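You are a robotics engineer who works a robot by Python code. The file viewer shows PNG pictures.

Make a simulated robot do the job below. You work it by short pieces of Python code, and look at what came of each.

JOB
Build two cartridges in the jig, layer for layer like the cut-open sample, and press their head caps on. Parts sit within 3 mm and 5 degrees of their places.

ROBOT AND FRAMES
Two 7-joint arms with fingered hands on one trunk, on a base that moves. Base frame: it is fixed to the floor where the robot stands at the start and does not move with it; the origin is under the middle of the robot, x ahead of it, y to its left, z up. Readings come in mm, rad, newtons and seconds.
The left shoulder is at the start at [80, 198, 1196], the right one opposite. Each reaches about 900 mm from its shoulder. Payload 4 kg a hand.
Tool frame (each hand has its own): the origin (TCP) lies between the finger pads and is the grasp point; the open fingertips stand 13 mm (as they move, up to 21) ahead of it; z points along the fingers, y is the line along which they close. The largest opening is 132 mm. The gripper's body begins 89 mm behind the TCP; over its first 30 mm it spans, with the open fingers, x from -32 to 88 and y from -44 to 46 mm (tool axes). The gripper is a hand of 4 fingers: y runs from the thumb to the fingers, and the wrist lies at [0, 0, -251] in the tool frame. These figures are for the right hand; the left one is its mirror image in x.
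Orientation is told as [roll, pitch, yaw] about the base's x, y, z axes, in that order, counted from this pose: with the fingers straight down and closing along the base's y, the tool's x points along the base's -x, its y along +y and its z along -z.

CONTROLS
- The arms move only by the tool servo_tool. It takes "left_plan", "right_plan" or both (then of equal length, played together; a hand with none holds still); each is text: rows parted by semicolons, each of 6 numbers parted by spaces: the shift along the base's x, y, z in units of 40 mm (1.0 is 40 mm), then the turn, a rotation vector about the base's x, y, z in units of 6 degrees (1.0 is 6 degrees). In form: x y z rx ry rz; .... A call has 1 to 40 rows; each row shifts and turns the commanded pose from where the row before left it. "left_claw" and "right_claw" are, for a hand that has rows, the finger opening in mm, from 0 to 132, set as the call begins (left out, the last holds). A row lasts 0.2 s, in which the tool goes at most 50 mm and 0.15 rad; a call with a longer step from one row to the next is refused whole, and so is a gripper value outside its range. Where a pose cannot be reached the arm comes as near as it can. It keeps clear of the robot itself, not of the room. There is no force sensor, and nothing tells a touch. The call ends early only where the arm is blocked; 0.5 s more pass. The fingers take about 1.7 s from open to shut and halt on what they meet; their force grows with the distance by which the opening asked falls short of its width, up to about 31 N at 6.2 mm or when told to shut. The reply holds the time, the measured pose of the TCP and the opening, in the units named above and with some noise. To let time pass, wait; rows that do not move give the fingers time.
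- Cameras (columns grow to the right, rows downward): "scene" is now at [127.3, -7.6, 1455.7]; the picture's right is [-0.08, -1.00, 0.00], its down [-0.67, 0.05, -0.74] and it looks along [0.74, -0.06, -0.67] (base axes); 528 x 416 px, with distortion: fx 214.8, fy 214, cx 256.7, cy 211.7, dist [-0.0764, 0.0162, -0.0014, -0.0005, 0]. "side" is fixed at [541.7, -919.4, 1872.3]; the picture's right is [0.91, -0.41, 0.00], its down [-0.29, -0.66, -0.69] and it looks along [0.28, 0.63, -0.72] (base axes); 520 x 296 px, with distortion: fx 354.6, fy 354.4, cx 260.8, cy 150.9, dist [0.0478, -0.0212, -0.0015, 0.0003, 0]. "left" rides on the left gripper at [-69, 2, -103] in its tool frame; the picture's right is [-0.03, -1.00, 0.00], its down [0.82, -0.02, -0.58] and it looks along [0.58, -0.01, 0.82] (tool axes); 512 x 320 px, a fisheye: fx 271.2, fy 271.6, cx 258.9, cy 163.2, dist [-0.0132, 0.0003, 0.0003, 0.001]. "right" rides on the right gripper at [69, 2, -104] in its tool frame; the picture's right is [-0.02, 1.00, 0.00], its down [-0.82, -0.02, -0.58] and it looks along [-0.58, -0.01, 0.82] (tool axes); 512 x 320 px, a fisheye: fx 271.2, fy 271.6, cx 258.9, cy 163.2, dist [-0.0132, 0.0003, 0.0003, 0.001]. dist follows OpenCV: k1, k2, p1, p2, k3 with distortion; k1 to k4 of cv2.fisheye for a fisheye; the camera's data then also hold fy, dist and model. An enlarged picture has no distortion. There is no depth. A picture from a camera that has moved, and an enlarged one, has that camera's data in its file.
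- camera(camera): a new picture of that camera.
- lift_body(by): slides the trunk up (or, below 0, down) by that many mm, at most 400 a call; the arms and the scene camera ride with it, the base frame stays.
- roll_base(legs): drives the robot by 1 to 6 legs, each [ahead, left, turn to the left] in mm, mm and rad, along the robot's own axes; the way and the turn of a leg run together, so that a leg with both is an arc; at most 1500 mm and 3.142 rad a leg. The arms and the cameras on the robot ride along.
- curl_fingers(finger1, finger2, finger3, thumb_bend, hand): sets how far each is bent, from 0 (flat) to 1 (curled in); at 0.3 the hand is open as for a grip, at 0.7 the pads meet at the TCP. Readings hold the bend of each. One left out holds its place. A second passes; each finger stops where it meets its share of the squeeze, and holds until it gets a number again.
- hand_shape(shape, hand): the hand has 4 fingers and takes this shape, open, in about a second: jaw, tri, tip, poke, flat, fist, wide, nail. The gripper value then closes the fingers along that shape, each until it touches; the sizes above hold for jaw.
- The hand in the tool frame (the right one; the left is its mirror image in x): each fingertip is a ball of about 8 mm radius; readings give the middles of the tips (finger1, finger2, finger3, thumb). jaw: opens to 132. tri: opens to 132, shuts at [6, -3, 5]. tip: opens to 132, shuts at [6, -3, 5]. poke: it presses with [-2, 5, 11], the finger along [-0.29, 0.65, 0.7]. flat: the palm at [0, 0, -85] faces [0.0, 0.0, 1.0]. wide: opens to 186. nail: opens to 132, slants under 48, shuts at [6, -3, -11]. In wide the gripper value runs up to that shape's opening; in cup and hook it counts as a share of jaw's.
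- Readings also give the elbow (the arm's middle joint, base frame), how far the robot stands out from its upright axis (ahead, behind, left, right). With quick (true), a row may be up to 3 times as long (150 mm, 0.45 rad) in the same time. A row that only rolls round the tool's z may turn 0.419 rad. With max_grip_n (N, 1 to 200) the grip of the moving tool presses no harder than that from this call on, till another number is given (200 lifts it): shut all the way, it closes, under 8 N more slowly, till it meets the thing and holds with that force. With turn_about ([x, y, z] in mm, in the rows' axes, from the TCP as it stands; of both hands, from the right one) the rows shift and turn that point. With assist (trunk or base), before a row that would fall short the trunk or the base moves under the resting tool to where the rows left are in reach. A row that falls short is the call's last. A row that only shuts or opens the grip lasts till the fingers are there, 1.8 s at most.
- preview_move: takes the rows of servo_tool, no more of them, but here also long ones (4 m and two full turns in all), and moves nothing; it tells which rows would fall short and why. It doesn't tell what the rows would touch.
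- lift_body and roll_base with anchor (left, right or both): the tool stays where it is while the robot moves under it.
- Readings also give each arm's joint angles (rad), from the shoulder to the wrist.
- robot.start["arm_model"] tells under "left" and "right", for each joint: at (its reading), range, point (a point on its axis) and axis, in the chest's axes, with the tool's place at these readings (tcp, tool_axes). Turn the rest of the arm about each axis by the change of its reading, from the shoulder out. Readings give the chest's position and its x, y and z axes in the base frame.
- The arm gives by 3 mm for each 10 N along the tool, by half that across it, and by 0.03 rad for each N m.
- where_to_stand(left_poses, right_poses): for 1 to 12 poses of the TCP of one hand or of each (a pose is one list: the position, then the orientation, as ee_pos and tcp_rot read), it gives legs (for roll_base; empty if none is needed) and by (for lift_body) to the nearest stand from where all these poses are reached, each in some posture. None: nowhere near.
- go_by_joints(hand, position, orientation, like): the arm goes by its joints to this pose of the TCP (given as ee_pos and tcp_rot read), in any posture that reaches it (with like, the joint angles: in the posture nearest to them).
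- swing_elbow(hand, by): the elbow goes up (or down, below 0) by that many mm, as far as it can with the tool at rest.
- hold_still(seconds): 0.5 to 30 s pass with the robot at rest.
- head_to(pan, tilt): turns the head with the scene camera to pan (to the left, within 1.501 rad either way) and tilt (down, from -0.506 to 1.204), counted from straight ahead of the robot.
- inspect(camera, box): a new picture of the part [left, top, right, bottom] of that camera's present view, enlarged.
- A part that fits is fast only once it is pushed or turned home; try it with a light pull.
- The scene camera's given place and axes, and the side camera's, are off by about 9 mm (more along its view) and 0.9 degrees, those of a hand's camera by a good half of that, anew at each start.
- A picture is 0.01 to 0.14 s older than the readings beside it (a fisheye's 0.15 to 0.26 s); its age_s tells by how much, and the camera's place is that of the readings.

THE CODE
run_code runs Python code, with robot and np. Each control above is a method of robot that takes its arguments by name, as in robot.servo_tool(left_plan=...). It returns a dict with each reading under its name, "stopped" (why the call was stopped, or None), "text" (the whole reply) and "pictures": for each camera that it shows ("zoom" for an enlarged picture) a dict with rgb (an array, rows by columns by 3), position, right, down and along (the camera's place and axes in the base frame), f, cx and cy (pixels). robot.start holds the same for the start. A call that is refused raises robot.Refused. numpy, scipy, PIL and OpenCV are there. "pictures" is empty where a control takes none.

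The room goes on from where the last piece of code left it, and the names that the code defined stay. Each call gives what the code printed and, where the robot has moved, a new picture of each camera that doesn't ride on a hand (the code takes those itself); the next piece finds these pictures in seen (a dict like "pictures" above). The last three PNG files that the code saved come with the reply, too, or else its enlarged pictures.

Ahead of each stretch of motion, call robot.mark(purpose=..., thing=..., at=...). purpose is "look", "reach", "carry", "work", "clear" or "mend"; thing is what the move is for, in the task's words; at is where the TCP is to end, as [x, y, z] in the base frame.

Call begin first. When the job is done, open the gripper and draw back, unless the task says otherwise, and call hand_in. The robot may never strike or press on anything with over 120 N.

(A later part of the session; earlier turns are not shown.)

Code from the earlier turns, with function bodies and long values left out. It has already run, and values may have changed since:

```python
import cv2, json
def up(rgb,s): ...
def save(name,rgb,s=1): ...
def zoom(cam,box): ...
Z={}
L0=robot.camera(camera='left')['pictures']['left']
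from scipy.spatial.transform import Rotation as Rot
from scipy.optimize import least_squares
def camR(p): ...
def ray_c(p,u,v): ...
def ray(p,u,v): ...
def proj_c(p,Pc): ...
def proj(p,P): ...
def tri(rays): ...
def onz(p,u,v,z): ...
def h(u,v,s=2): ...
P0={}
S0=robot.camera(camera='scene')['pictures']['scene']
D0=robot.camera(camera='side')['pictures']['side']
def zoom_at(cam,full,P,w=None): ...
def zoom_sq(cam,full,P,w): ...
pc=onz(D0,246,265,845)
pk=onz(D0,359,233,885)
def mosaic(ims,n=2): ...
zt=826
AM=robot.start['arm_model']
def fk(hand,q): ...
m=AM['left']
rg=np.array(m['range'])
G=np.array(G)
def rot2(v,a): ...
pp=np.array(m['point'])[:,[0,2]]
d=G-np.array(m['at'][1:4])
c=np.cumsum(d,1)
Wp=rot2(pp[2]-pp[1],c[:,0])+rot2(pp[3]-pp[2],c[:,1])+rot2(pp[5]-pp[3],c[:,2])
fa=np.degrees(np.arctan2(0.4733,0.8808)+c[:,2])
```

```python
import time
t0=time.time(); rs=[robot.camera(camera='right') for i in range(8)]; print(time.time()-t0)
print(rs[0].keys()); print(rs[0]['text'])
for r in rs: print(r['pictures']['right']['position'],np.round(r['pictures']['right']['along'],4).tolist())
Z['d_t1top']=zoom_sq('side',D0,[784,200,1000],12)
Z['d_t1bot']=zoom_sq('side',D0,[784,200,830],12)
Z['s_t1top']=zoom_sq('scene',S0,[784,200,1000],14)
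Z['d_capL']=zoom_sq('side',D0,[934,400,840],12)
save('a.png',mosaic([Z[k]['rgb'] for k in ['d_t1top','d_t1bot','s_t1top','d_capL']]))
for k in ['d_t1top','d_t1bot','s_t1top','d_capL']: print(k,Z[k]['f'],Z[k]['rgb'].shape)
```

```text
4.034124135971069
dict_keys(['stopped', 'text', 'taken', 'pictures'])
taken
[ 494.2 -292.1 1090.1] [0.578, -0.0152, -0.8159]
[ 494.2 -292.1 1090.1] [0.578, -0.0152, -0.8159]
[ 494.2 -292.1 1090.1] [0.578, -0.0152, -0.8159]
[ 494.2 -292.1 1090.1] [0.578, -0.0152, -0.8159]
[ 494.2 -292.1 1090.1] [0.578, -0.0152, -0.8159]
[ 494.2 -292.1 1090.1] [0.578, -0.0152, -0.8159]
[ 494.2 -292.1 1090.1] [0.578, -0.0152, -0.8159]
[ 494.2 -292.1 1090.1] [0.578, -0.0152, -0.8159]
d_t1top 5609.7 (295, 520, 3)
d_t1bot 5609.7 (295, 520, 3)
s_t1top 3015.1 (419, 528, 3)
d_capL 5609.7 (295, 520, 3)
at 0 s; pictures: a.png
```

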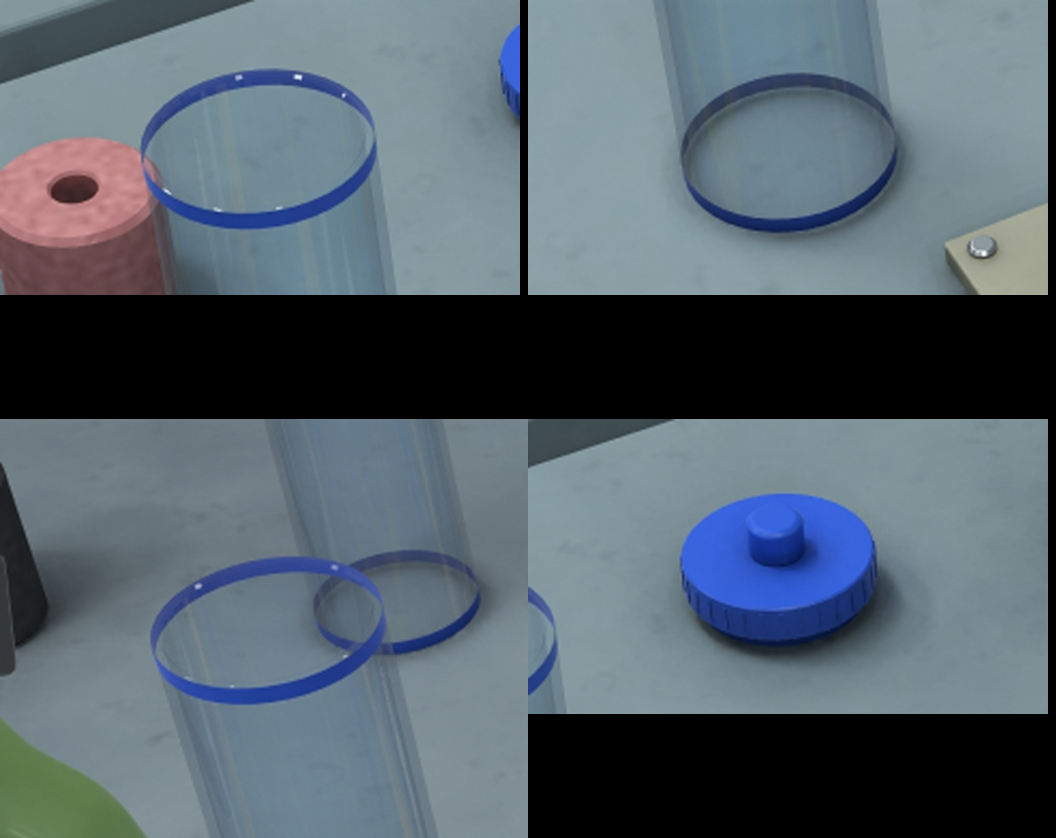

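```python
R0m=np.diag([-1.,1,-1])
def Rrpy(rpy): return Rot.from_euler('xyz',rpy).as_matrix()@R0m
def Rz(d): return Rot.from_euler('z',d,degrees=True).as_matrix()
def Ry(d): return Rot.from_euler('y',d,degrees=True).as_matrix()
def down(hand,psi):
    # fingers down, camera behind, looking toward heading psi
    return Rz(psi+(180 if hand=='left' else 0))@R0m
def side(hand,psi,camtop,pitch=0):
    flip=180 if (hand=='left')!=camtop else 0
    return Rz(psi)@Ry(-90+pitch)@Rz(flip)@R0m
def ik(hand,p,R,q0,w=1.0):
    rg=np.array(AM[hand]['range']); q0=np.clip(q0,rg[:,0]+1e-4,rg[:,1]-1e-4)
    def f(q):
        t,Rt,_,_=fk(hand,q)
        return np.r_[t-p,200*Rot.from_matrix(Rt@R.T).as_rotvec(),w*(q-q0)]
    s=least_squares(f,q0,bounds=(rg[:,0],rg[:,1]),max_nfev=60)
    return s.x,np.linalg.norm(s.fun[:6])
def interp(a,b,s):
    rv=Rot.from_matrix(b[1]@a[1].T).as_rotvec()
    return (a[0]+(np.array(b[0])-a[0])*s,Rot.from_rotvec(rv*s).as_matrix()@a[1])
def rowtxt(poses):
    out=[]
    for a,b in zip(poses[:-1],poses[1:]):
        d=(np.array(b[0])-a[0])/40; rv=np.degrees(Rot.from_matrix(b[1]@a[1].T).as_rotvec())/6
        out.append(' '.join('%.4f'%x for x in np.r_[d,rv]))
    return '; '.join(out)
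def simpath(hand,poses,q0,chest):
    q=np.array(q0,float)
    for a,b in zip(poses[:-1],poses[1:]):
        worst=0
        for s in np.linspace(0,1,13)[1:]:
            p,R=interp(a,b,s); q,e=ik(hand,p-chest,R,q); worst=max(worst,e)
        print(np.round(b[0]),np.round(q,2),'err %.1f worst %.1f'%(e,worst))
    return q
A=lambda *x:np.array(x,float)
off=A(470,-65,225); ch=A(3.7,-.3,1196.2)+off
st=robot.start
for camtop in (False,True):
    seq=[(A(*st['right_ee_pos'])+off,R0m)]
    if camtop: seq.append((A(1000,-300,1150),Rz(-10)@Ry(-45)@Rz(-90)@R0m))
    seq+=[(A(982,-280,1000),side('right',-20,camtop)),(A(1038,-300,1000),side('right',-20,camtop)),(A(1038,-300,1060),side('right',-20,camtop)),
      (A(737,-124,1060),side('right',70,camtop)),(A(737,-124,1005),side('right',70,camtop)),(A(720,-170,1005),side('right',70,camtop))]
    print('right camtop',camtop); simpath('right',seq,st['right_joint angles'],ch)
    print(robot.preview_move(right_plan=rowtxt(seq))['text'])
for camtop in (True,):
    seq=[(A(*st['left_ee_pos'])+off,R0m)]
    seq+=[(A(1180,0,1000),side('left',-11,camtop)),(A(1239,-12,1000),side('left',-11,camtop)),(A(1239,-12,1060),side('left',-11,camtop)),
      (A(724,-5,1060),side('left',-70,camtop)),(A(724,-5,1005),side('left',-70,camtop))]
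    print('left camtop',camtop); simpath('left',seq,st['left_joint angles'],ch)
    print(robot.preview_move(left_plan=rowtxt(seq))['text'])
```

```text
right camtop False
[ 982. -280. 1000.] [-0.34 -0.48  0.23  1.6  -1.61 -0.83  0.55] err 0.0 worst 0.0
[1038. -300. 1000.] [-0.19 -0.34  0.23  1.49 -1.7  -0.66  0.52] err 0.0 worst 0.0
[1038. -300. 1060.] [-0.19 -0.46  0.4   1.61 -1.44 -0.63  0.19] err 0.0 worst 0.0
[ 737. -124. 1060.] [-1.87 -1.02 -0.45  2.35 -1.8  -1.18  1.18] err 48.8 worst 83.2
[ 737. -124. 1005.] [-1.87 -0.9  -0.45  2.14 -1.82 -1.24  1.29] err 48.7 worst 48.8
[ 720. -170. 1005.] [-1.87 -0.98 -0.45  2.08 -1.93 -1.31  1.47] err 26.6 worst 46.8
right hand would fall short: row 4, 5, 6 (row 4: the arm can't take that pose from this posture; short by 271.0 mm and 1.222 rad; the last pose is in reach with the trunk moved by 50.0 mm; with assist the robot looks for a place from which the rows are in reach)
right fingertips at the last pose, as now bent (base frame): [[181.0, -74.0, 761.0], [181.0, -74.0, 797.0], [320.0, -125.0, 797.0], [320.0, -125.0, 761.0]]
right camtop True
[1000. -300. 1150.] [ 0.02 -0.82  1.41  1.57  0.39 -1.66  0.63] err 0.0 worst 0.0
[ 982. -280. 1000.] [-0.21 -0.31 -0.21  2.06 -1.13 -0.57  3.  ] err 40.1 worst 40.1
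[1038. -300. 1000.] [-0.12 -0.15 -0.21  1.91 -1.18 -0.5   3.  ] err 31.1 worst 39.2
[1038. -300. 1060.] [-0.16 -0.16 -0.21  2.03 -1.15 -0.59  3.  ] err 12.4 worst 29.6
[ 737. -124. 1060.] [ 0.77 -0.48 -0.24  2.2  -2.72  2.65  1.94] err 0.0 worst 7.9
[ 737. -124. 1005.] [ 0.77 -0.41 -0.29  2.02 -2.76  2.62  1.79] err 0.0 worst 0.0
[ 720. -170. 1005.] [ 0.85 -0.4  -0.21  1.95 -2.86  2.74  1.7 ] err 37.3 worst 37.3
right hand would fall short: row 2, 3, 4, 5, 6, 7 (row 2: joint 7 at its end (1 is at the shoulder); short by 23.0 mm and 0.279 rad; the last pose is in reach with the trunk moved by 50.0 mm; with assist the robot looks for a place from which the rows are in reach)
right fingertips at the last pose, as now bent (base frame): [[320.0, -125.0, 797.0], [320.0, -125.0, 761.0], [181.0, -74.0, 761.0], [181.0, -74.0, 797.0]]
left camtop True
[1180.    0. 1000.] [-0.18  0.29 -0.2   1.31  2.86 -0.19 -1.2 ] err 10.2 worst 10.2
[1239.  -12. 1000.] [-0.17  0.51 -0.21  1.02  2.86 -0.27 -1.17] err 15.1 worst 15.1
[1239.  -12. 1060.] [-0.2   0.45 -0.21  1.27  2.86 -0.06 -1.26] err 5.1 worst 14.1
[ 724.   -5. 1060.] [ 0.85 -1.15  0.96  1.48  2.67 -2.81  0.93] err 0.0 worst 0.1
[ 724.   -5. 1005.] [ 0.85 -0.99  0.81  1.35  2.55 -2.75  0.74] err 0.0 worst 0.0
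left hand would fall short: row 1, 2, 4, 5 (row 1: joint 5 at its end (1 is at the shoulder); short by 94.0 mm and 0.506 rad; the last pose is in reach with the trunk moved by 100.0 mm; with assist the robot looks for a place from which the rows are in reach)
left fingertips at the last pose, as now bent (base frame): [[323.0, 81.0, 799.0], [323.0, 81.0, 763.0], [184.0, 30.0, 763.0], [184.0, 30.0, 799.0]]
at 0 s; pictures: scene, side
```

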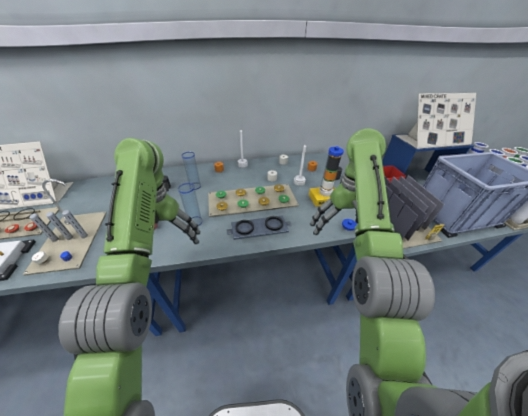

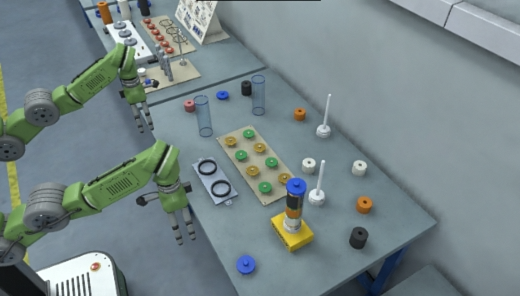

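```python
H=1421.
def chest_at(X,Y=-65): return A(X+3.7,Y,H)
rng=np.random.default_rng(0)
for hand,pre,grab,psi,nest,psi2,disc in (('right',A(975,-277,1100),A(1038,-300,1000),-20,A(737,-124,1005),15,A(875,-97,900)),('left',A(1165,10,1100),A(1239,-12,1000),-16,A(724,-5,1005),-25,A(855,88,900))):
  for seed in ([0,-.3,.5,1.3,0,.6,-.5],[0,-.3,.5,1.3,-1.5,-.6,.5],[0,-.3,.5,1.3,1.5,-.6,-2]):
    q,e=ik(hand,pre-chest_at(470),side(hand,psi,False),np.array(seed))
    print(hand,'pre',q,round(e,1))
    q=simpath(hand,[(pre,side(hand,psi,False)),(grab,side(hand,psi,False)),(grab+[0,0,70],side(hand,psi,False))],q,chest_at(470))
    q=simpath(hand,[(grab+[-180,0,70],side(hand,psi,False)),(nest+[0,0,70],side(hand,psi2,False)),(nest,side(hand,psi2,False)),(nest+[-40,0,90],side(hand,psi2,False))],q,chest_at(290))
```

```text
right pre [-0.36 -0.61  0.35  1.91 -1.26 -0.83  0.1 ] 0.0
[1038. -300. 1000.] [-0.19 -0.29  0.14  1.55 -1.69 -0.66  0.5 ] err 0.0 worst 0.0
[1038. -300. 1070.] [-0.19 -0.42  0.32  1.7  -1.36 -0.63  0.11] err 0.0 worst 0.0
[ 737. -124. 1075.] [-0.54 -0.7   0.19  2.02 -1.69 -0.32  0.29] err 0.0 worst 0.0
[ 737. -124. 1005.] [-0.54 -0.53 -0.03  1.88 -2.17 -0.43  0.86] err 0.0 worst 0.0
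[ 697. -124. 1095.] [-0.72 -0.81  0.18  2.14 -1.55 -0.54  0.27] err 0.0 worst 0.0
right pre [-0.36 -0.79  0.66  1.71 -1.34 -0.83  0.19] 0.0
[1038. -300. 1000.] [-0.19 -0.42  0.39  1.38 -1.73 -0.67  0.57] err 0.0 worst 0.0
[1038. -300. 1070.] [-0.19 -0.58  0.62  1.5  -1.45 -0.63  0.21] err 0.0 worst 0.0
[ 737. -124. 1075.] [-0.54 -0.84  0.44  1.87 -1.81 -0.34  0.42] err 0.0 worst 0.0
[ 737. -124. 1005.] [-0.54 -0.63  0.17  1.77 -2.2  -0.44  0.89] err 0.0 worst 0.0
[ 697. -124. 1095.] [-0.72 -0.97  0.46  1.98 -1.63 -0.55  0.36] err 0.0 worst 0.0
right pre [-0.35 -1.15  1.32  1.19  1.07  0.84 -3.  ] 5.2
[1038. -300. 1000.] [-0.19 -0.68  1.03  0.85  0.83  0.75 -2.68] err 0.0 worst 0.8
[1038. -300. 1070.] [-0.19 -0.89  1.28  0.95  1.04  0.68 -2.89] err 0.0 worst 0.0
[ 737. -124. 1075.] [-0.54 -1.15  0.99  1.49  0.78  0.42 -2.52] err 0.0 worst 0.0
[ 737. -124. 1005.] [-0.54 -0.93  0.76  1.37  0.53  0.53 -2.32] err 0.0 worst 0.0
[ 697. -124. 1095.] [-0.72 -1.15  0.77  1.78  1.09  0.57 -2.91] err 0.0 worst 0.0
left pre [-0.14 -0.39  1.15  0.71 -0.96  0.2  -0.72] 0.0
[1239.  -12. 1000.] [-0.17  0.35  0.24  0.6  -0.41  0.45 -1.41] err 0.0 worst 0.0
[1239.  -12. 1070.] [-0.17  0.1   0.64  0.66 -0.66  0.23 -1.04] err 0.0 worst 0.0
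[ 724.   -5. 1075.] [-0.25 -1.15  0.91  1.58 -0.78  0.35 -0.99] err 0.0 worst 0.0
[ 724.   -5. 1005.] [-0.25 -0.94  0.7   1.44 -0.61  0.49 -1.25] err 0.0 worst 0.0
[ 684.   -5. 1095.] [-0.35 -1.15  0.65  1.88 -0.47  0.24 -1.22] err 0.0 worst 0.0
left pre [-0.14 -0.23  0.69  1.14 -1.89  0.16  0.24] 0.0
[1239.  -12. 1000.] [-0.17  0.55 -0.23  0.93 -0.44  0.39 -1.35] err 0.0 worst 0.0
[1239.  -12. 1070.] [-0.17  0.29  0.13  1.09 -1.15  0.14 -0.49] err 0.0 worst 0.0
[ 724.   -5. 1075.] [-0.25 -0.85  0.38  1.93 -1.12  0.25 -0.59] err 0.0 worst 0.0
[ 724.   -5. 1005.] [-0.25 -0.64  0.1   1.82 -0.71  0.39 -1.08] err 0.0 worst 0.0
[ 684.   -5. 1095.] [-0.35 -0.89  0.21  2.15 -0.71  0.15 -0.94] err 0.0 worst 0.0
left pre [-0.14 -0.12  0.46  1.32  1.04 -0.19 -2.51] 0.0
[1239.  -12. 1000.] [-0.18  0.46 -0.21  1.2   1.48 -0.1  -3.  ] err 29.4 worst 29.4
[1239.  -12. 1070.] [-0.17  0.45 -0.21  1.32  1.49 -0.13 -3.  ] err 4.5 worst 27.3
[ 724.   -5. 1075.] [-0.25 -0.54 -0.21  2.3   1.54 -0.22 -3.  ] err 7.9 worst 7.9
[ 724.   -5. 1005.] [-0.28 -0.5  -0.21  2.15  1.51 -0.18 -3.  ] err 29.8 worst 29.8
[ 684.   -5. 1095.] [-0.4  -0.67 -0.21  2.41  1.45 -0.04 -3.  ] err 8.9 worst 28.0
at 0 s; pictures: none, as the robot has not moved
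```

```python
VIEWS=[]  # pictures with their readings, for calibration
def show(r,keys=('ee_pos','tcp_rot','width','joint angles')):
    print('t',r['t'],'stopped',r['stopped'],'base',r['robot x, y, heading'],'chest',r['chest position'])
    for hd in ('left','right'): print(hd,*[r[hd+'_'+k] for k in keys])
robot.mark(purpose='reach',thing='cartridge bases with rods',at=[560,-294,1213])
r=robot.lift_body(by=225); show(r); last=r
print(r['text'])
S1=robot.camera(camera='scene')['pictures']['scene']; R1=robot.camera(camera='right')['pictures']['right']; L1=robot.camera(camera='left')['pictures']['left']
Z['s1_all']=zoom('scene',[170,60,370,220]); Z['r1_a']=zoom('right',[230,170,450,320]); Z['r1_b']=zoom('right',[120,150,330,320])
save('a.png',R1['rgb'],2); save('b.png',L1['rgb'],2); save('c.png',Z['s1_all']['rgb'],2)
for p in (S1,R1,L1): print(p['position'],p['along'].tolist())
```

```text
t 3.3 stopped None base [1.0, -2.8, -0.003] chest [4.1, -0.2, 1414.6]
left [558.0, 206.9, 1209.6] [-0.001, 0.004, -0.001] 132.1 [0.019, 0.288, 1.691, 0.077, 1.864, 2.841, -2.868]
right [564.4, -294.8, 1212.2] [0.0, 0.003, 0.001] 132.1 [0.197, 0.377, 1.613, 0.042, 1.199, -2.756, -0.569]
t: 3.3
left_ee_pos: [558.0, 206.9, 1209.6]
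left_tcp_rot: [-0.001, 0.004, -0.001]
left_width: 132.1
left_shape: jaw
left_bend: [0.3, 0.3, 0.3, 0.3]
left_fingertips: [[-17.8, 74.2, 5.3], [18.4, 74.6, 5.0], [18.4, -73.5, 4.6], [-18.3, -73.6, 4.5]]
left_joint angles: [0.019, 0.288, 1.691, 0.077, 1.864, 2.841, -2.868]
left_elbow: [268.0, 203.3, 1351.8]
right_ee_pos: [564.4, -294.8, 1212.2]
right_tcp_rot: [0.0, 0.003, 0.001]
right_width: 132.1
right_shape: jaw
right_bend: [0.3, 0.3, 0.3, 0.3]
right_fingertips: [[17.8, 73.9, 4.6], [-17.5, 74.2, 5.1], [-18.1, -73.7, 4.8], [18.6, -73.7, 4.6]]
right_joint angles: [0.197, 0.377, 1.613, 0.042, 1.199, -2.756, -0.569]
right_elbow: [276.5, -236.5, 1360.0]
trunk travel left (down, up): [-830.0, 10.0]
robot x, y, heading: [1.0, -2.8, -0.003]
stands out: [653.0, 275.0, 290.0, 377.0]
chest position: [4.1, -0.2, 1414.6]
chest axes: [[1.0, 0.0, -0.0031], [0.0, 1.0, 0.0003], [0.0031, -0.0003, 1.0]]
head pan, tilt: [-0.079, 0.728]
[ 128.2   -7.7 1674.8] [0.7418, -0.0582, -0.6681]
[ 494.6 -291.6 1314.3] [0.5761, -0.0129, -0.8173]
[ 627.6  208.  1314.3] [-0.5792, -0.015, -0.815]
at 3 s; pictures: scene, side, a.png, b.png, c.png
```

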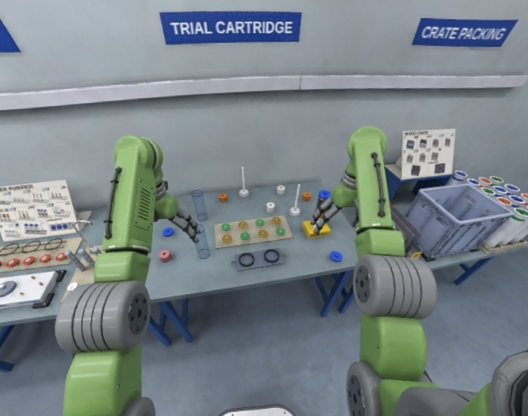

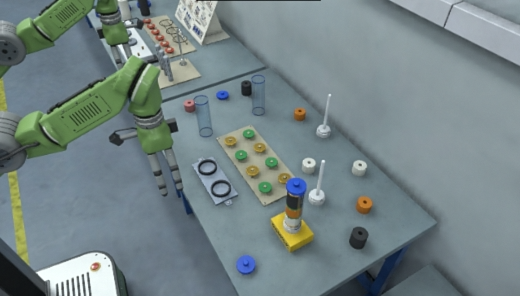

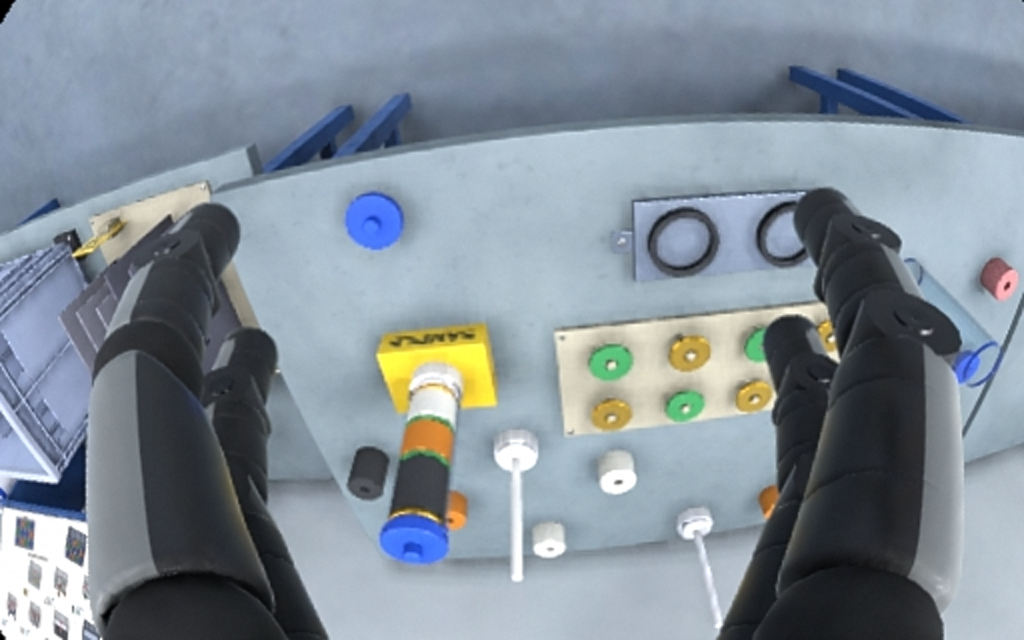

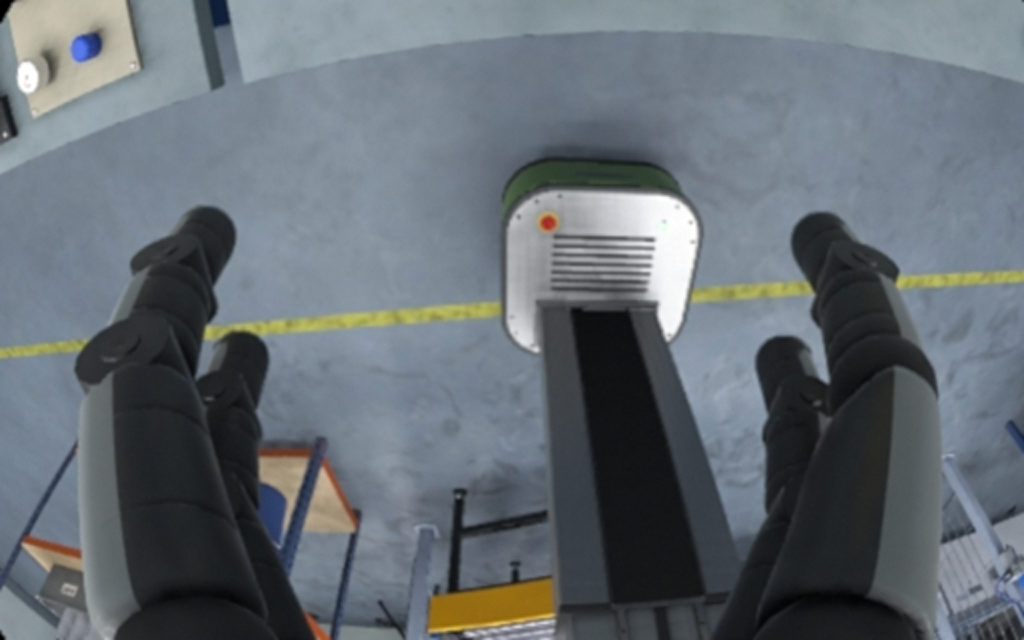

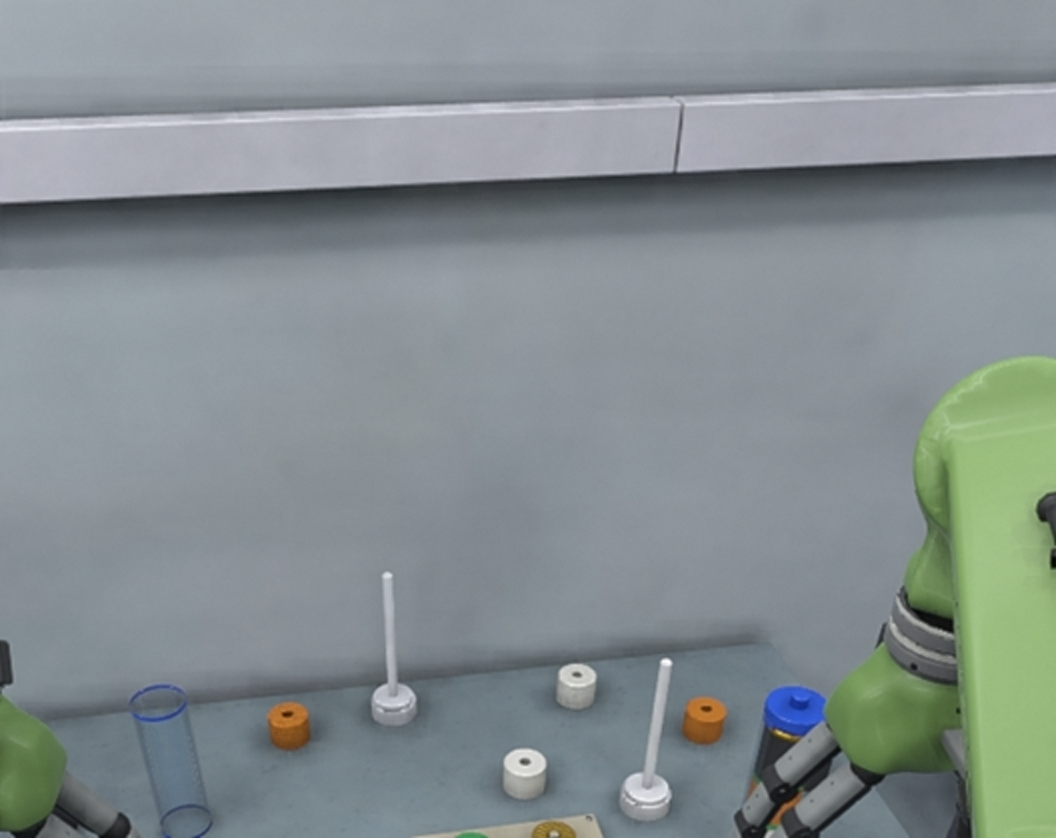

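```python
from scipy.spatial import ConvexHull
from scipy import ndimage as ndi
TH=np.linspace(0,2*np.pi,96,endpoint=False)
def model_pts(C,circ,ax=None):
    if ax is None: e1,e2,e3=np.eye(3)
    else:
        e3=np.array(ax,float)/np.linalg.norm(ax); e1=np.cross([0,1,0],e3) if abs(e3[1])<.9 else np.cross(e3,[1,0,0]); e1/=np.linalg.norm(e1); e2=np.cross(e3,e1)
    return np.vstack([C+dz*e3+r*(np.outer(np.cos(TH),e1)+np.outer(np.sin(TH),e2)) for dz,r in circ])
def contour(pic,C,circ,skip=(),n=140,ax=None):
    # samples on the silhouette: indices, blend, normals
    uv=proj(pic,model_pts(C,circ,ax)); hv=ConvexHull(uv).vertices; nx=np.roll(hv,-1)
    L=np.linalg.norm(uv[nx]-uv[hv],axis=1); cs=np.r_[0,np.cumsum(L)]
    s=(np.arange(n)+.5)/n*cs[-1]; k=np.searchsorted(cs,s)-1; t=(s-cs[k])/L[k]
    i,j=hv[k],nx[k]; d=(uv[j]-uv[i])/L[k][:,None]; N=np.stack([d[:,1],-d[:,0]],1)
    ok=~(np.isin(i//96,skip)&np.isin(j//96,skip))
    return i[ok],j[ok],t[ok],N[ok],(uv[i]*(1-t[:,None])+uv[j]*t[:,None])[ok]
def samp(im,uv): 
    return cv2.remap(im,uv[...,0].astype(np.float32),uv[...,1].astype(np.float32),cv2.INTER_LINEAR,borderMode=cv2.BORDER_REPLICATE)
def prep(pic,sig):
    lab=cv2.cvtColor(pic['rgb'].astype(np.float32)/255,cv2.COLOR_RGB2Lab); return cv2.GaussianBlur(lab,(0,0),sig)
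def edges(im,uv,N,w):
    s=np.arange(-w-1,w+1.01,.25); V=samp(im,uv[:,None]+N[:,None]*s[None,:,None])
    g=np.linalg.norm(V[:,8:]-V[:,:-8],axis=2); ss=s[4:-4]
    k=np.argmax(g*np.exp(-.5*(ss/(1.2*w))**2),1); gm=g[np.arange(len(k)),k]
    H_,W_=im.shape[:2]
    ok=(k>0)&(k<len(ss)-1)&(gm>2.5)&(uv[:,0]>2)&(uv[:,0]<W_-3)&(uv[:,1]>2)&(uv[:,1]<H_-3)
    return uv+N*ss[k][:,None],ok
def fit_sil(pic,C,circ,search=10,skip=(),free_depth=False,ax=None,mask=None):
    C=np.array(C,float); o=np.array(pic['position']); d=C-o; D=np.linalg.norm(d); d/=D
    a=np.cross(d,camR(pic)[:,1]); a/=np.linalg.norm(a); b=np.cross(d,a)
    ppm=np.linalg.norm(proj(pic,C+a)-proj(pic,C))
    if search>0:
        st_=max(search/12,.5/ppm); im=prep(pic,max(1,st_*ppm*.8)); i,j,t,N,uv=contour(pic,C,circ,skip,ax=ax)
        g=np.arange(-search,search+.01,st_); ga,gb=[x.ravel() for x in np.meshgrid(g,g)]
        sh=proj(pic,C+np.outer(ga,a)+np.outer(gb,b))-proj(pic,C); e=max(1.5,st_*ppm)
        U=uv[None]+sh[:,None]; sc=np.linalg.norm(samp(im,U+e*N)-samp(im,U-e*N),axis=2)
        if mask is not None: sc=sc*mask(uv,N)
        k=np.argmax(np.sqrt(np.minimum(sc,30)).sum(1)); C=C+ga[k]*a+gb[k]*b
    im=prep(pic,.8)
    for w in (max(4,1.2*ppm),max(3,.6*ppm),2.5):
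        i,j,t,N,uv=contour(pic,C,circ,skip,ax=ax); E,ok=edges(im,uv,N,w)
        if mask is not None: ok&=mask(uv,N)
        if ok.sum()<10: return C,0,9
        def f(x):
            u=proj(pic,model_pts(C+x[0]*a+x[1]*b+(x[2]*d if free_depth else 0),circ,ax)); u=u[i]*(1-t[:,None])+u[j]*t[:,None]
            return np.r_[((u-E)*N).sum(1)[ok]-(0 if free_depth else x[2]),1e-2*x]
        s=least_squares(f,np.zeros(3),loss='soft_l1',f_scale=.4); C=C+s.x[0]*a+s.x[1]*b+(s.x[2]*d if free_depth else 0)
    res=s.fun[:-3]
    return C,float((abs(res)<max(1,.25*ppm)).sum()/len(i)),(0 if free_depth else -s.x[2]/ppm)
def overlay(pic,items,s=1,crop=None):
    im=up(pic['rgb'],s) if s!=1 else pic['rgb'].copy(); im=np.ascontiguousarray(im)
    for it in items:
        C,circ=it[:2]; uv=contour(pic,C,circ,it[2] if len(it)>2 else (),n=60,ax=it[3] if len(it)>3 else None)[4]
        for u,v in np.vstack([uv,proj(pic,C)]): cv2.circle(im,(int(round(((u+.5)*s-.5)*16)),int(round(((v+.5)*s-.5)*16))),14,(255,0,60),-1,cv2.LINE_AA,4)
    return im
def cyl(r,hh,ch=.8): return [(hh/2,r-ch),(hh/2-ch,r),(-hh/2+ch,r),(-hh/2,r-ch)]
SH=dict(disc=cyl(24.7,5,1),blk=cyl(24.7,38,1),black=cyl(24.7,60,1),ring=cyl(37.3,10,.3),rod=[(0,3.6),(-2.6,6),(-22,6)])
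LM={}
for k in ['g1','g2','g3','g4','n1','n2','n3','n4']: LM[k]=(P0[k]-[0,0,5],'disc')
for k in ['w1','w2','o1','o2']: LM[k]=(P0[k]-[0,0,19],'blk')
LM['kR']=(A(1066,-504,856),'black'); LM['kL']=(A(1050,385,856),'black'); LM['pink']=(A(768,381,845),'blk')
for k in ['ringL','ringR']: LM[k]=(P0[k]-[0,0,5],'ring')
for k in ['rodA','rodB']: LM[k]=(P0[k]+[0,0,1],'rod')
def zoom_obj(cam,full,P,rad):
    H_,W_=full['rgb'].shape[:2]; u,v=proj(full,P)[0]
    if not(4<u<W_-4 and 4<v<H_-4) or ((P-full['position'])@camR(full))[2]<20: return None
    hh=max(rad/np.linalg.norm(P-full['position'])*full['f']*1.15,H_/14); w=hh*W_/H_
    return zoom(cam,[int(round(b)) for b in [max(0,u-w),max(0,v-hh),min(W_,u+w),min(H_,v+hh)]])
RAW=[]
def grab(cam,full,names,tag):
    for k in names:
        z=zoom_obj(cam,full,LM[k][0],dict(ring=52,rod=25,black=55).get(LM[k][1],42))
        if z is not None: RAW.append(dict(cam=cam,tag=tag,name=k,pic=z))
D1=seen['side']
grab('side',D1,list(LM),'d'); grab('scene',S1,[k for k in LM if k not in('kL','kR')],'s1'); grab('right',R1,['ringR','n4','g4','g3','n3','g2','w1','w2','kR','rodA','rodB','pink'],'r1')
def thumb(im,w=208): return cv2.resize(im,(w,int(w*im.shape[0]/im.shape[1])),interpolation=cv2.INTER_AREA)
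for tag,fn in (('d','a.png'),('s1','b.png'),('r1','c.png')):
    ims=[]
    for o in RAW:
        if o['tag']!=tag: continue
        C,kind=LM[o['name']]; sk=(2,) if kind=='rod' else ()
        o['C'],o['q'],o['dr']=fit_sil(o['pic'],C,SH[kind],12,sk); print(tag,o['name'],o['C']-C,round(o['q'],2),round(o['dr'],2))
        ims.append(thumb(overlay(o['pic'],[(o['C'],SH[kind],sk)]),300))
    save(fn,mosaic(ims,4))
```

```text
d g1 [1.18 0.59 0.94] 1.0 0.3
d g2 [0.73 0.66 0.88] 0.98 0.31
d g3 [1.08 0.35 0.63] 0.98 0.28
d g4 [1.19 0.29 0.7 ] 0.79 0.32
d n1 [1.3  0.35 0.85] 0.95 0.28
d n2 [0.65 0.31 0.48] 0.91 0.28
d n3 [-0.1   1.35  1.06] 0.96 0.29
d n4 [1.25 0.23 0.58] 0.96 0.28
d w1 [ 0.93 -0.29  0.28] 0.98 0.15
d w2 [ 0.96 -0.42  0.4 ] 0.99 0.22
d o1 [ 0.68 -0.89 -0.03] 1.0 0.18
d o2 [0.51 0.46 0.79] 1.0 0.11
d kR [ 3.38 -2.39  0.77] 0.99 -0.04
d kL [0.34 0.01 0.18] 1.0 -0.12
d pink [ 0.09 -0.43 -0.53] 0.89 0.14
d ringL [0.54 0.86 0.85] 0.92 0.28
d ringR [0.58 0.38 0.4 ] 0.93 0.28
d rodA [1.27 0.66 1.23] 1.0 0.04
d rodB [1.86 1.   2.62] 0.74 -0.36
s1 g1 [ 0.15 -0.86  0.03] 0.97 0.07
s1 g2 [-0.13 -0.86 -0.14] 0.96 0.09
s1 g3 [ 0.3  -1.77  0.46] 1.0 0.16
s1 g4 [ 0.16 -1.81  0.54] 0.95 0.13
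s1 n1 [ 0.69 -1.08  0.54] 0.97 -0.21
s1 n2 [ 0.77 -1.87  0.68] 1.0 -0.27
s1 n3 [-0.09 -1.29  0.03] 0.96 0.12
s1 n4 [ 0.36 -1.69  0.7 ] 0.95 0.07
s1 w1 [-0.67 -1.16 -0.55] 0.99 0.11
s1 w2 [-0.9  -1.85 -0.67] 0.99 0.18
s1 o1 [-1.33 -2.   -0.71] 1.0 0.08
s1 o2 [-0.96 -0.55 -1.32] 1.0 0.03
s1 pink [-0.81 -1.97 -1.54] 0.97 0.15
s1 ringL [ 0.3  -0.98  0.21] 1.0 0.22
s1 ringR [ 0.21 -1.97  0.43] 0.99 0.24
s1 rodA [ 0.29 -1.23  0.97] 1.0 -0.03
s1 rodB [ 0.44 -0.44  0.76] 1.0 -0.24
r1 ringR [-3.3  -4.45 -3.25] 0.99 0.14
r1 n4 [-3.19 -5.1  -3.77] 0.98 0.28
r1 g4 [-3.27 -5.29 -4.56] 1.0 0.27
r1 g3 [-2.84 -4.79 -4.3 ] 1.0 0.26
r1 n3 [-3.32 -4.42 -5.21] 1.0 0.31
r1 g2 [-2.86 -4.45 -5.6 ] 0.99 0.25
r1 w1 [-3.77 -5.66 -6.28] 0.99 0.16
r1 w2 [-3.77 -6.92 -6.67] 1.0 0.2
r1 kR [-4.77 -5.56 -3.36] 0.97 0.01
r1 rodA [-2.13 -4.69 -3.92] 1.0 0.01
r1 rodB [-0.57 -4.85 -6.27] 0.96 0.01
r1 pink [-1.67 -4.61 -7.58] 0.91 0.13
at 3 s; pictures: a.png, b.png, c.png
```

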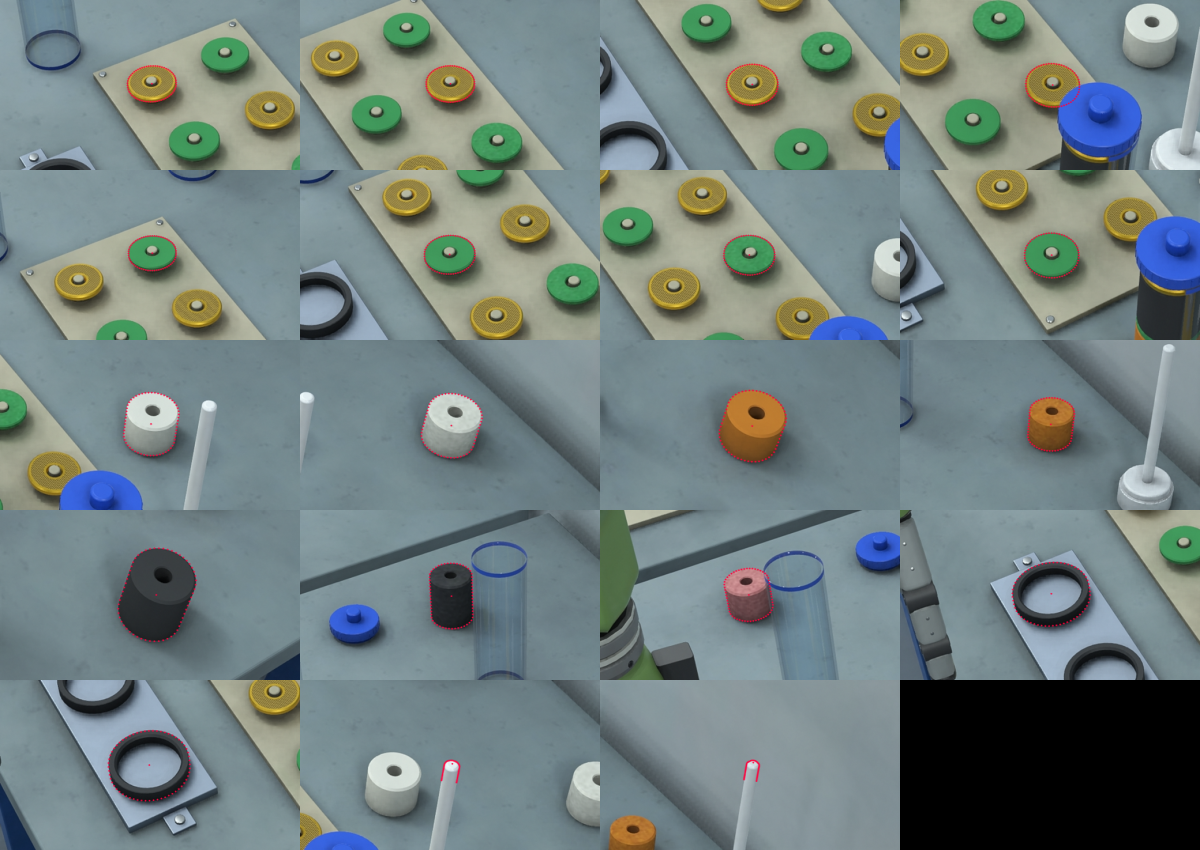

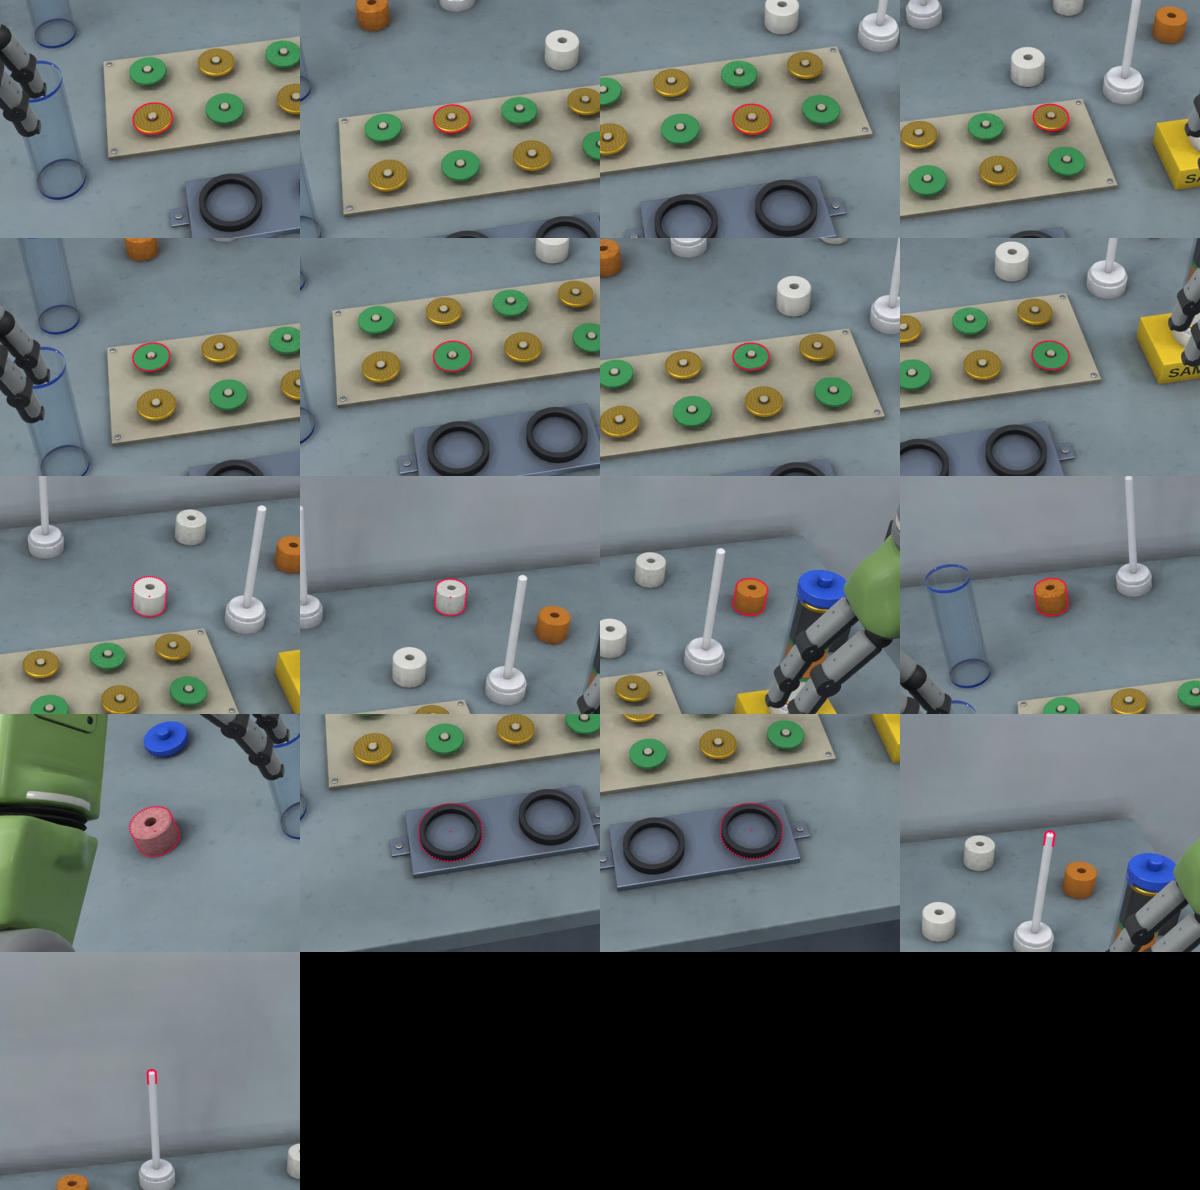

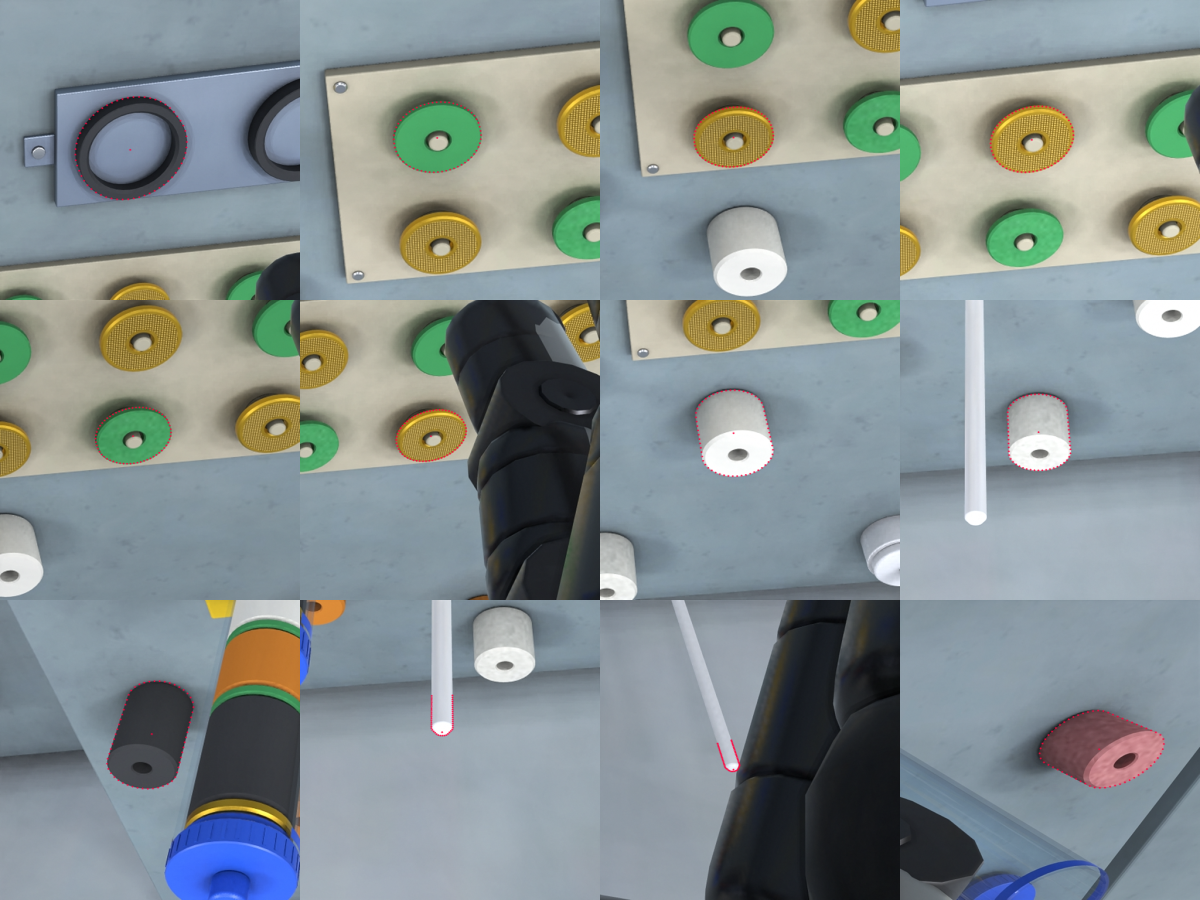

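```python
SH.update(disc=cyl(25,5,1),blk=cyl(25,38,1),black=cyl(25,59,1),ring=cyl(37.5,10,.3))
H=1418.
chest0=A(*last['chest position']); offB=A(530,-65,0)
PRE={}
for hand,pre,grab_,psi,nest,psi2,seed in (('right',A(995,-284,1140),A(1038,-300,955),-20,A(737,-124,962),15,[-.3,-.7,.4,2.0,1.0,.8,.4]),('left',A(1180,-12,1140),A(1239,-12,955),0,A(724,-5,962),-15,[-.3,-.3,.7,1.3,1,.6,.4])):
    Rr=side(hand,psi,True)
    q,e=ik(hand,pre-offB-chest0,Rr,np.array(seed)); PRE[hand]=(pre-offB,Rr,q)
    print(hand,'pre',q,round(e,1))
    q0=np.array(last[hand+'_joint angles'])
    print([np.round(fk(hand,q0+(q-q0)*s)[0]+chest0).tolist() for s in np.linspace(0,1,7)])
    back=grab_-50*Rr[:,2]
    q=simpath(hand,[(pre,Rr),(back,Rr),(grab_,Rr),(grab_+[0,0,70],Rr)],q,chest_at(530))
    q=simpath(hand,[(grab_+[-240,0,70],Rr),(nest+[0,0,70],side(hand,psi2,True)),(nest,side(hand,psi2,True)),(nest+[-40,0,120],side(hand,psi2,True))],q,chest_at(290))
def rpy(R): return Rot.from_matrix(R@R0m.T).as_euler('xyz')
for hd in PRE: print(hd,PRE[hd][0],rpy(PRE[hd][1]),np.abs(Rrpy(rpy(PRE[hd][1]))-PRE[hd][1]).max())
```

```text
right pre [-0.41 -0.93  0.65  1.96  1.45  0.89 -0.39] 0.0
[[562.0, -293.0, 1214.0], [627.0, -131.0, 1163.0], [660.0, -15.0, 1166.0], [661.0, 25.0, 1190.0], [630.0, -13.0, 1203.0], [566.0, -106.0, 1186.0], [465.0, -219.0, 1140.0]]
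[ 991. -283.  955.] [-0.43 -0.58  0.27  1.48  0.93  1.    0.28] err 0.0 worst 0.0
[1038. -300.  955.] [-0.25 -0.47  0.26  1.42  0.88  0.8   0.38] err 0.0 worst 0.0
[1038. -300. 1025.] [-0.25 -0.63  0.43  1.61  1.15  0.72  0.11] err 0.0 worst 0.0
[ 737. -124. 1032.] [-0.54 -0.74  0.31  1.8   0.88  0.39  0.52] err 0.0 worst 0.0
[ 737. -124.  962.] [-0.54 -0.56  0.13  1.62  0.52  0.54  0.83] err 0.0 worst 0.0
[ 697. -124. 1082.] [-0.72 -0.97  0.47  1.94  1.17  0.55  0.15] err 0.0 worst 0.0
left pre [-0.43 -0.57  1.23  0.94  1.53  0.5  -0.22] 0.0
[[555.0, 207.0, 1214.0], [574.0, 260.0, 1171.0], [606.0, 290.0, 1156.0], [644.0, 285.0, 1158.0], [674.0, 238.0, 1164.0], [681.0, 156.0, 1161.0], [650.0, 53.0, 1140.0]]
[1189.  -12.  955.] [-0.42 -0.01  0.36  0.83  0.69  0.66  0.63] err 0.0 worst 0.0
[1239.  -12.  955.] [-0.37  0.23  0.22  0.66  0.55  0.67  0.76] err 0.0 worst 0.0
[1239.  -12. 1025.] [-0.37 -0.03  0.58  0.79  0.93  0.49  0.43] err 0.0 worst 0.0
[ 724.   -5. 1032.] [-0.59 -0.95  0.65  1.6   0.77  0.49  0.6 ] err 0.0 worst 0.0
[724.  -5. 962.] [-0.59 -0.75  0.46  1.42  0.51  0.63  0.82] err 0.0 worst 0.0
[ 684.   -5. 1082.] [-0.81 -1.15  0.73  1.78  1.06  0.67  0.22] err 0.0 worst 0.0
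solution.py:74: UserWarning: Gimbal lock detected. Setting third angle to zero since it is not possible to uniquely determine all angles.
right [ 465. -219. 1140.] [-2.79  1.57  0.  ] 3.3306690738754696e-16
left [ 650.   53. 1140.] [ 0.   -1.57  0.  ] 0.0
at 3 s; pictures: none, as the robot has not moved
```

```python
import warnings; warnings.filterwarnings('ignore')
robot.mark(purpose='reach',thing='cartridge base with rod (right)',at=PRE['right'][0].tolist())
r=robot.go_by_joints(hand='right',position=PRE['right'][0].tolist(),orientation=rpy(PRE['right'][1]).tolist(),like=PRE['right'][2].tolist()); show(r)
if not r['stopped']:
    robot.mark(purpose='reach',thing='cartridge base with rod (left)',at=PRE['left'][0].tolist())
    r=robot.go_by_joints(hand='left',position=PRE['left'][0].tolist(),orientation=rpy(PRE['left'][1]).tolist(),like=PRE['left'][2].tolist()); show(r)
last=r; print(r['stands out'],r['left_elbow'],r['right_elbow'])
R2=robot.camera(camera='right')['pictures']['right']; L2=robot.camera(camera='left')['pictures']['left']
save('a.png',R2['rgb'],2); save('b.png',L2['rgb'],2)
```

```text
t 9.1 stopped None base [1.0, -2.8, -0.003] chest [2.4, 0.3, 1418.0]
left [557.9, 207.2, 1212.1] [-0.001, 0.002, -0.001] 132.1 [0.019, 0.284, 1.674, 0.094, 1.869, 2.836, -2.862]
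right [465.1, -218.9, 1140.4] [3.114, 1.569, -0.378] 132.2 [-0.412, -0.995, 0.752, 1.88, 1.401, 0.89, -0.326]
t 13.2 stopped None base [1.0, -2.8, -0.003] chest [1.0, -1.0, 1420.8]
left [649.9, 53.7, 1140.5] [-2.914, -1.568, 2.918] 132.1 [-0.428, -0.557, 1.216, 0.939, 1.499, 0.501, -0.188]
right [465.2, -219.4, 1140.4] [-3.047, 1.571, -0.255] 132.2 [-0.412, -0.932, 0.654, 1.936, 1.424, 0.892, -0.36]
[665.0, 275.0, 308.0, 326.0] [119.8, 181.6, 1166.6] [-52.1, -252.1, 1148.6]
at 13 s; pictures: scene, side, a.png, b.png
```

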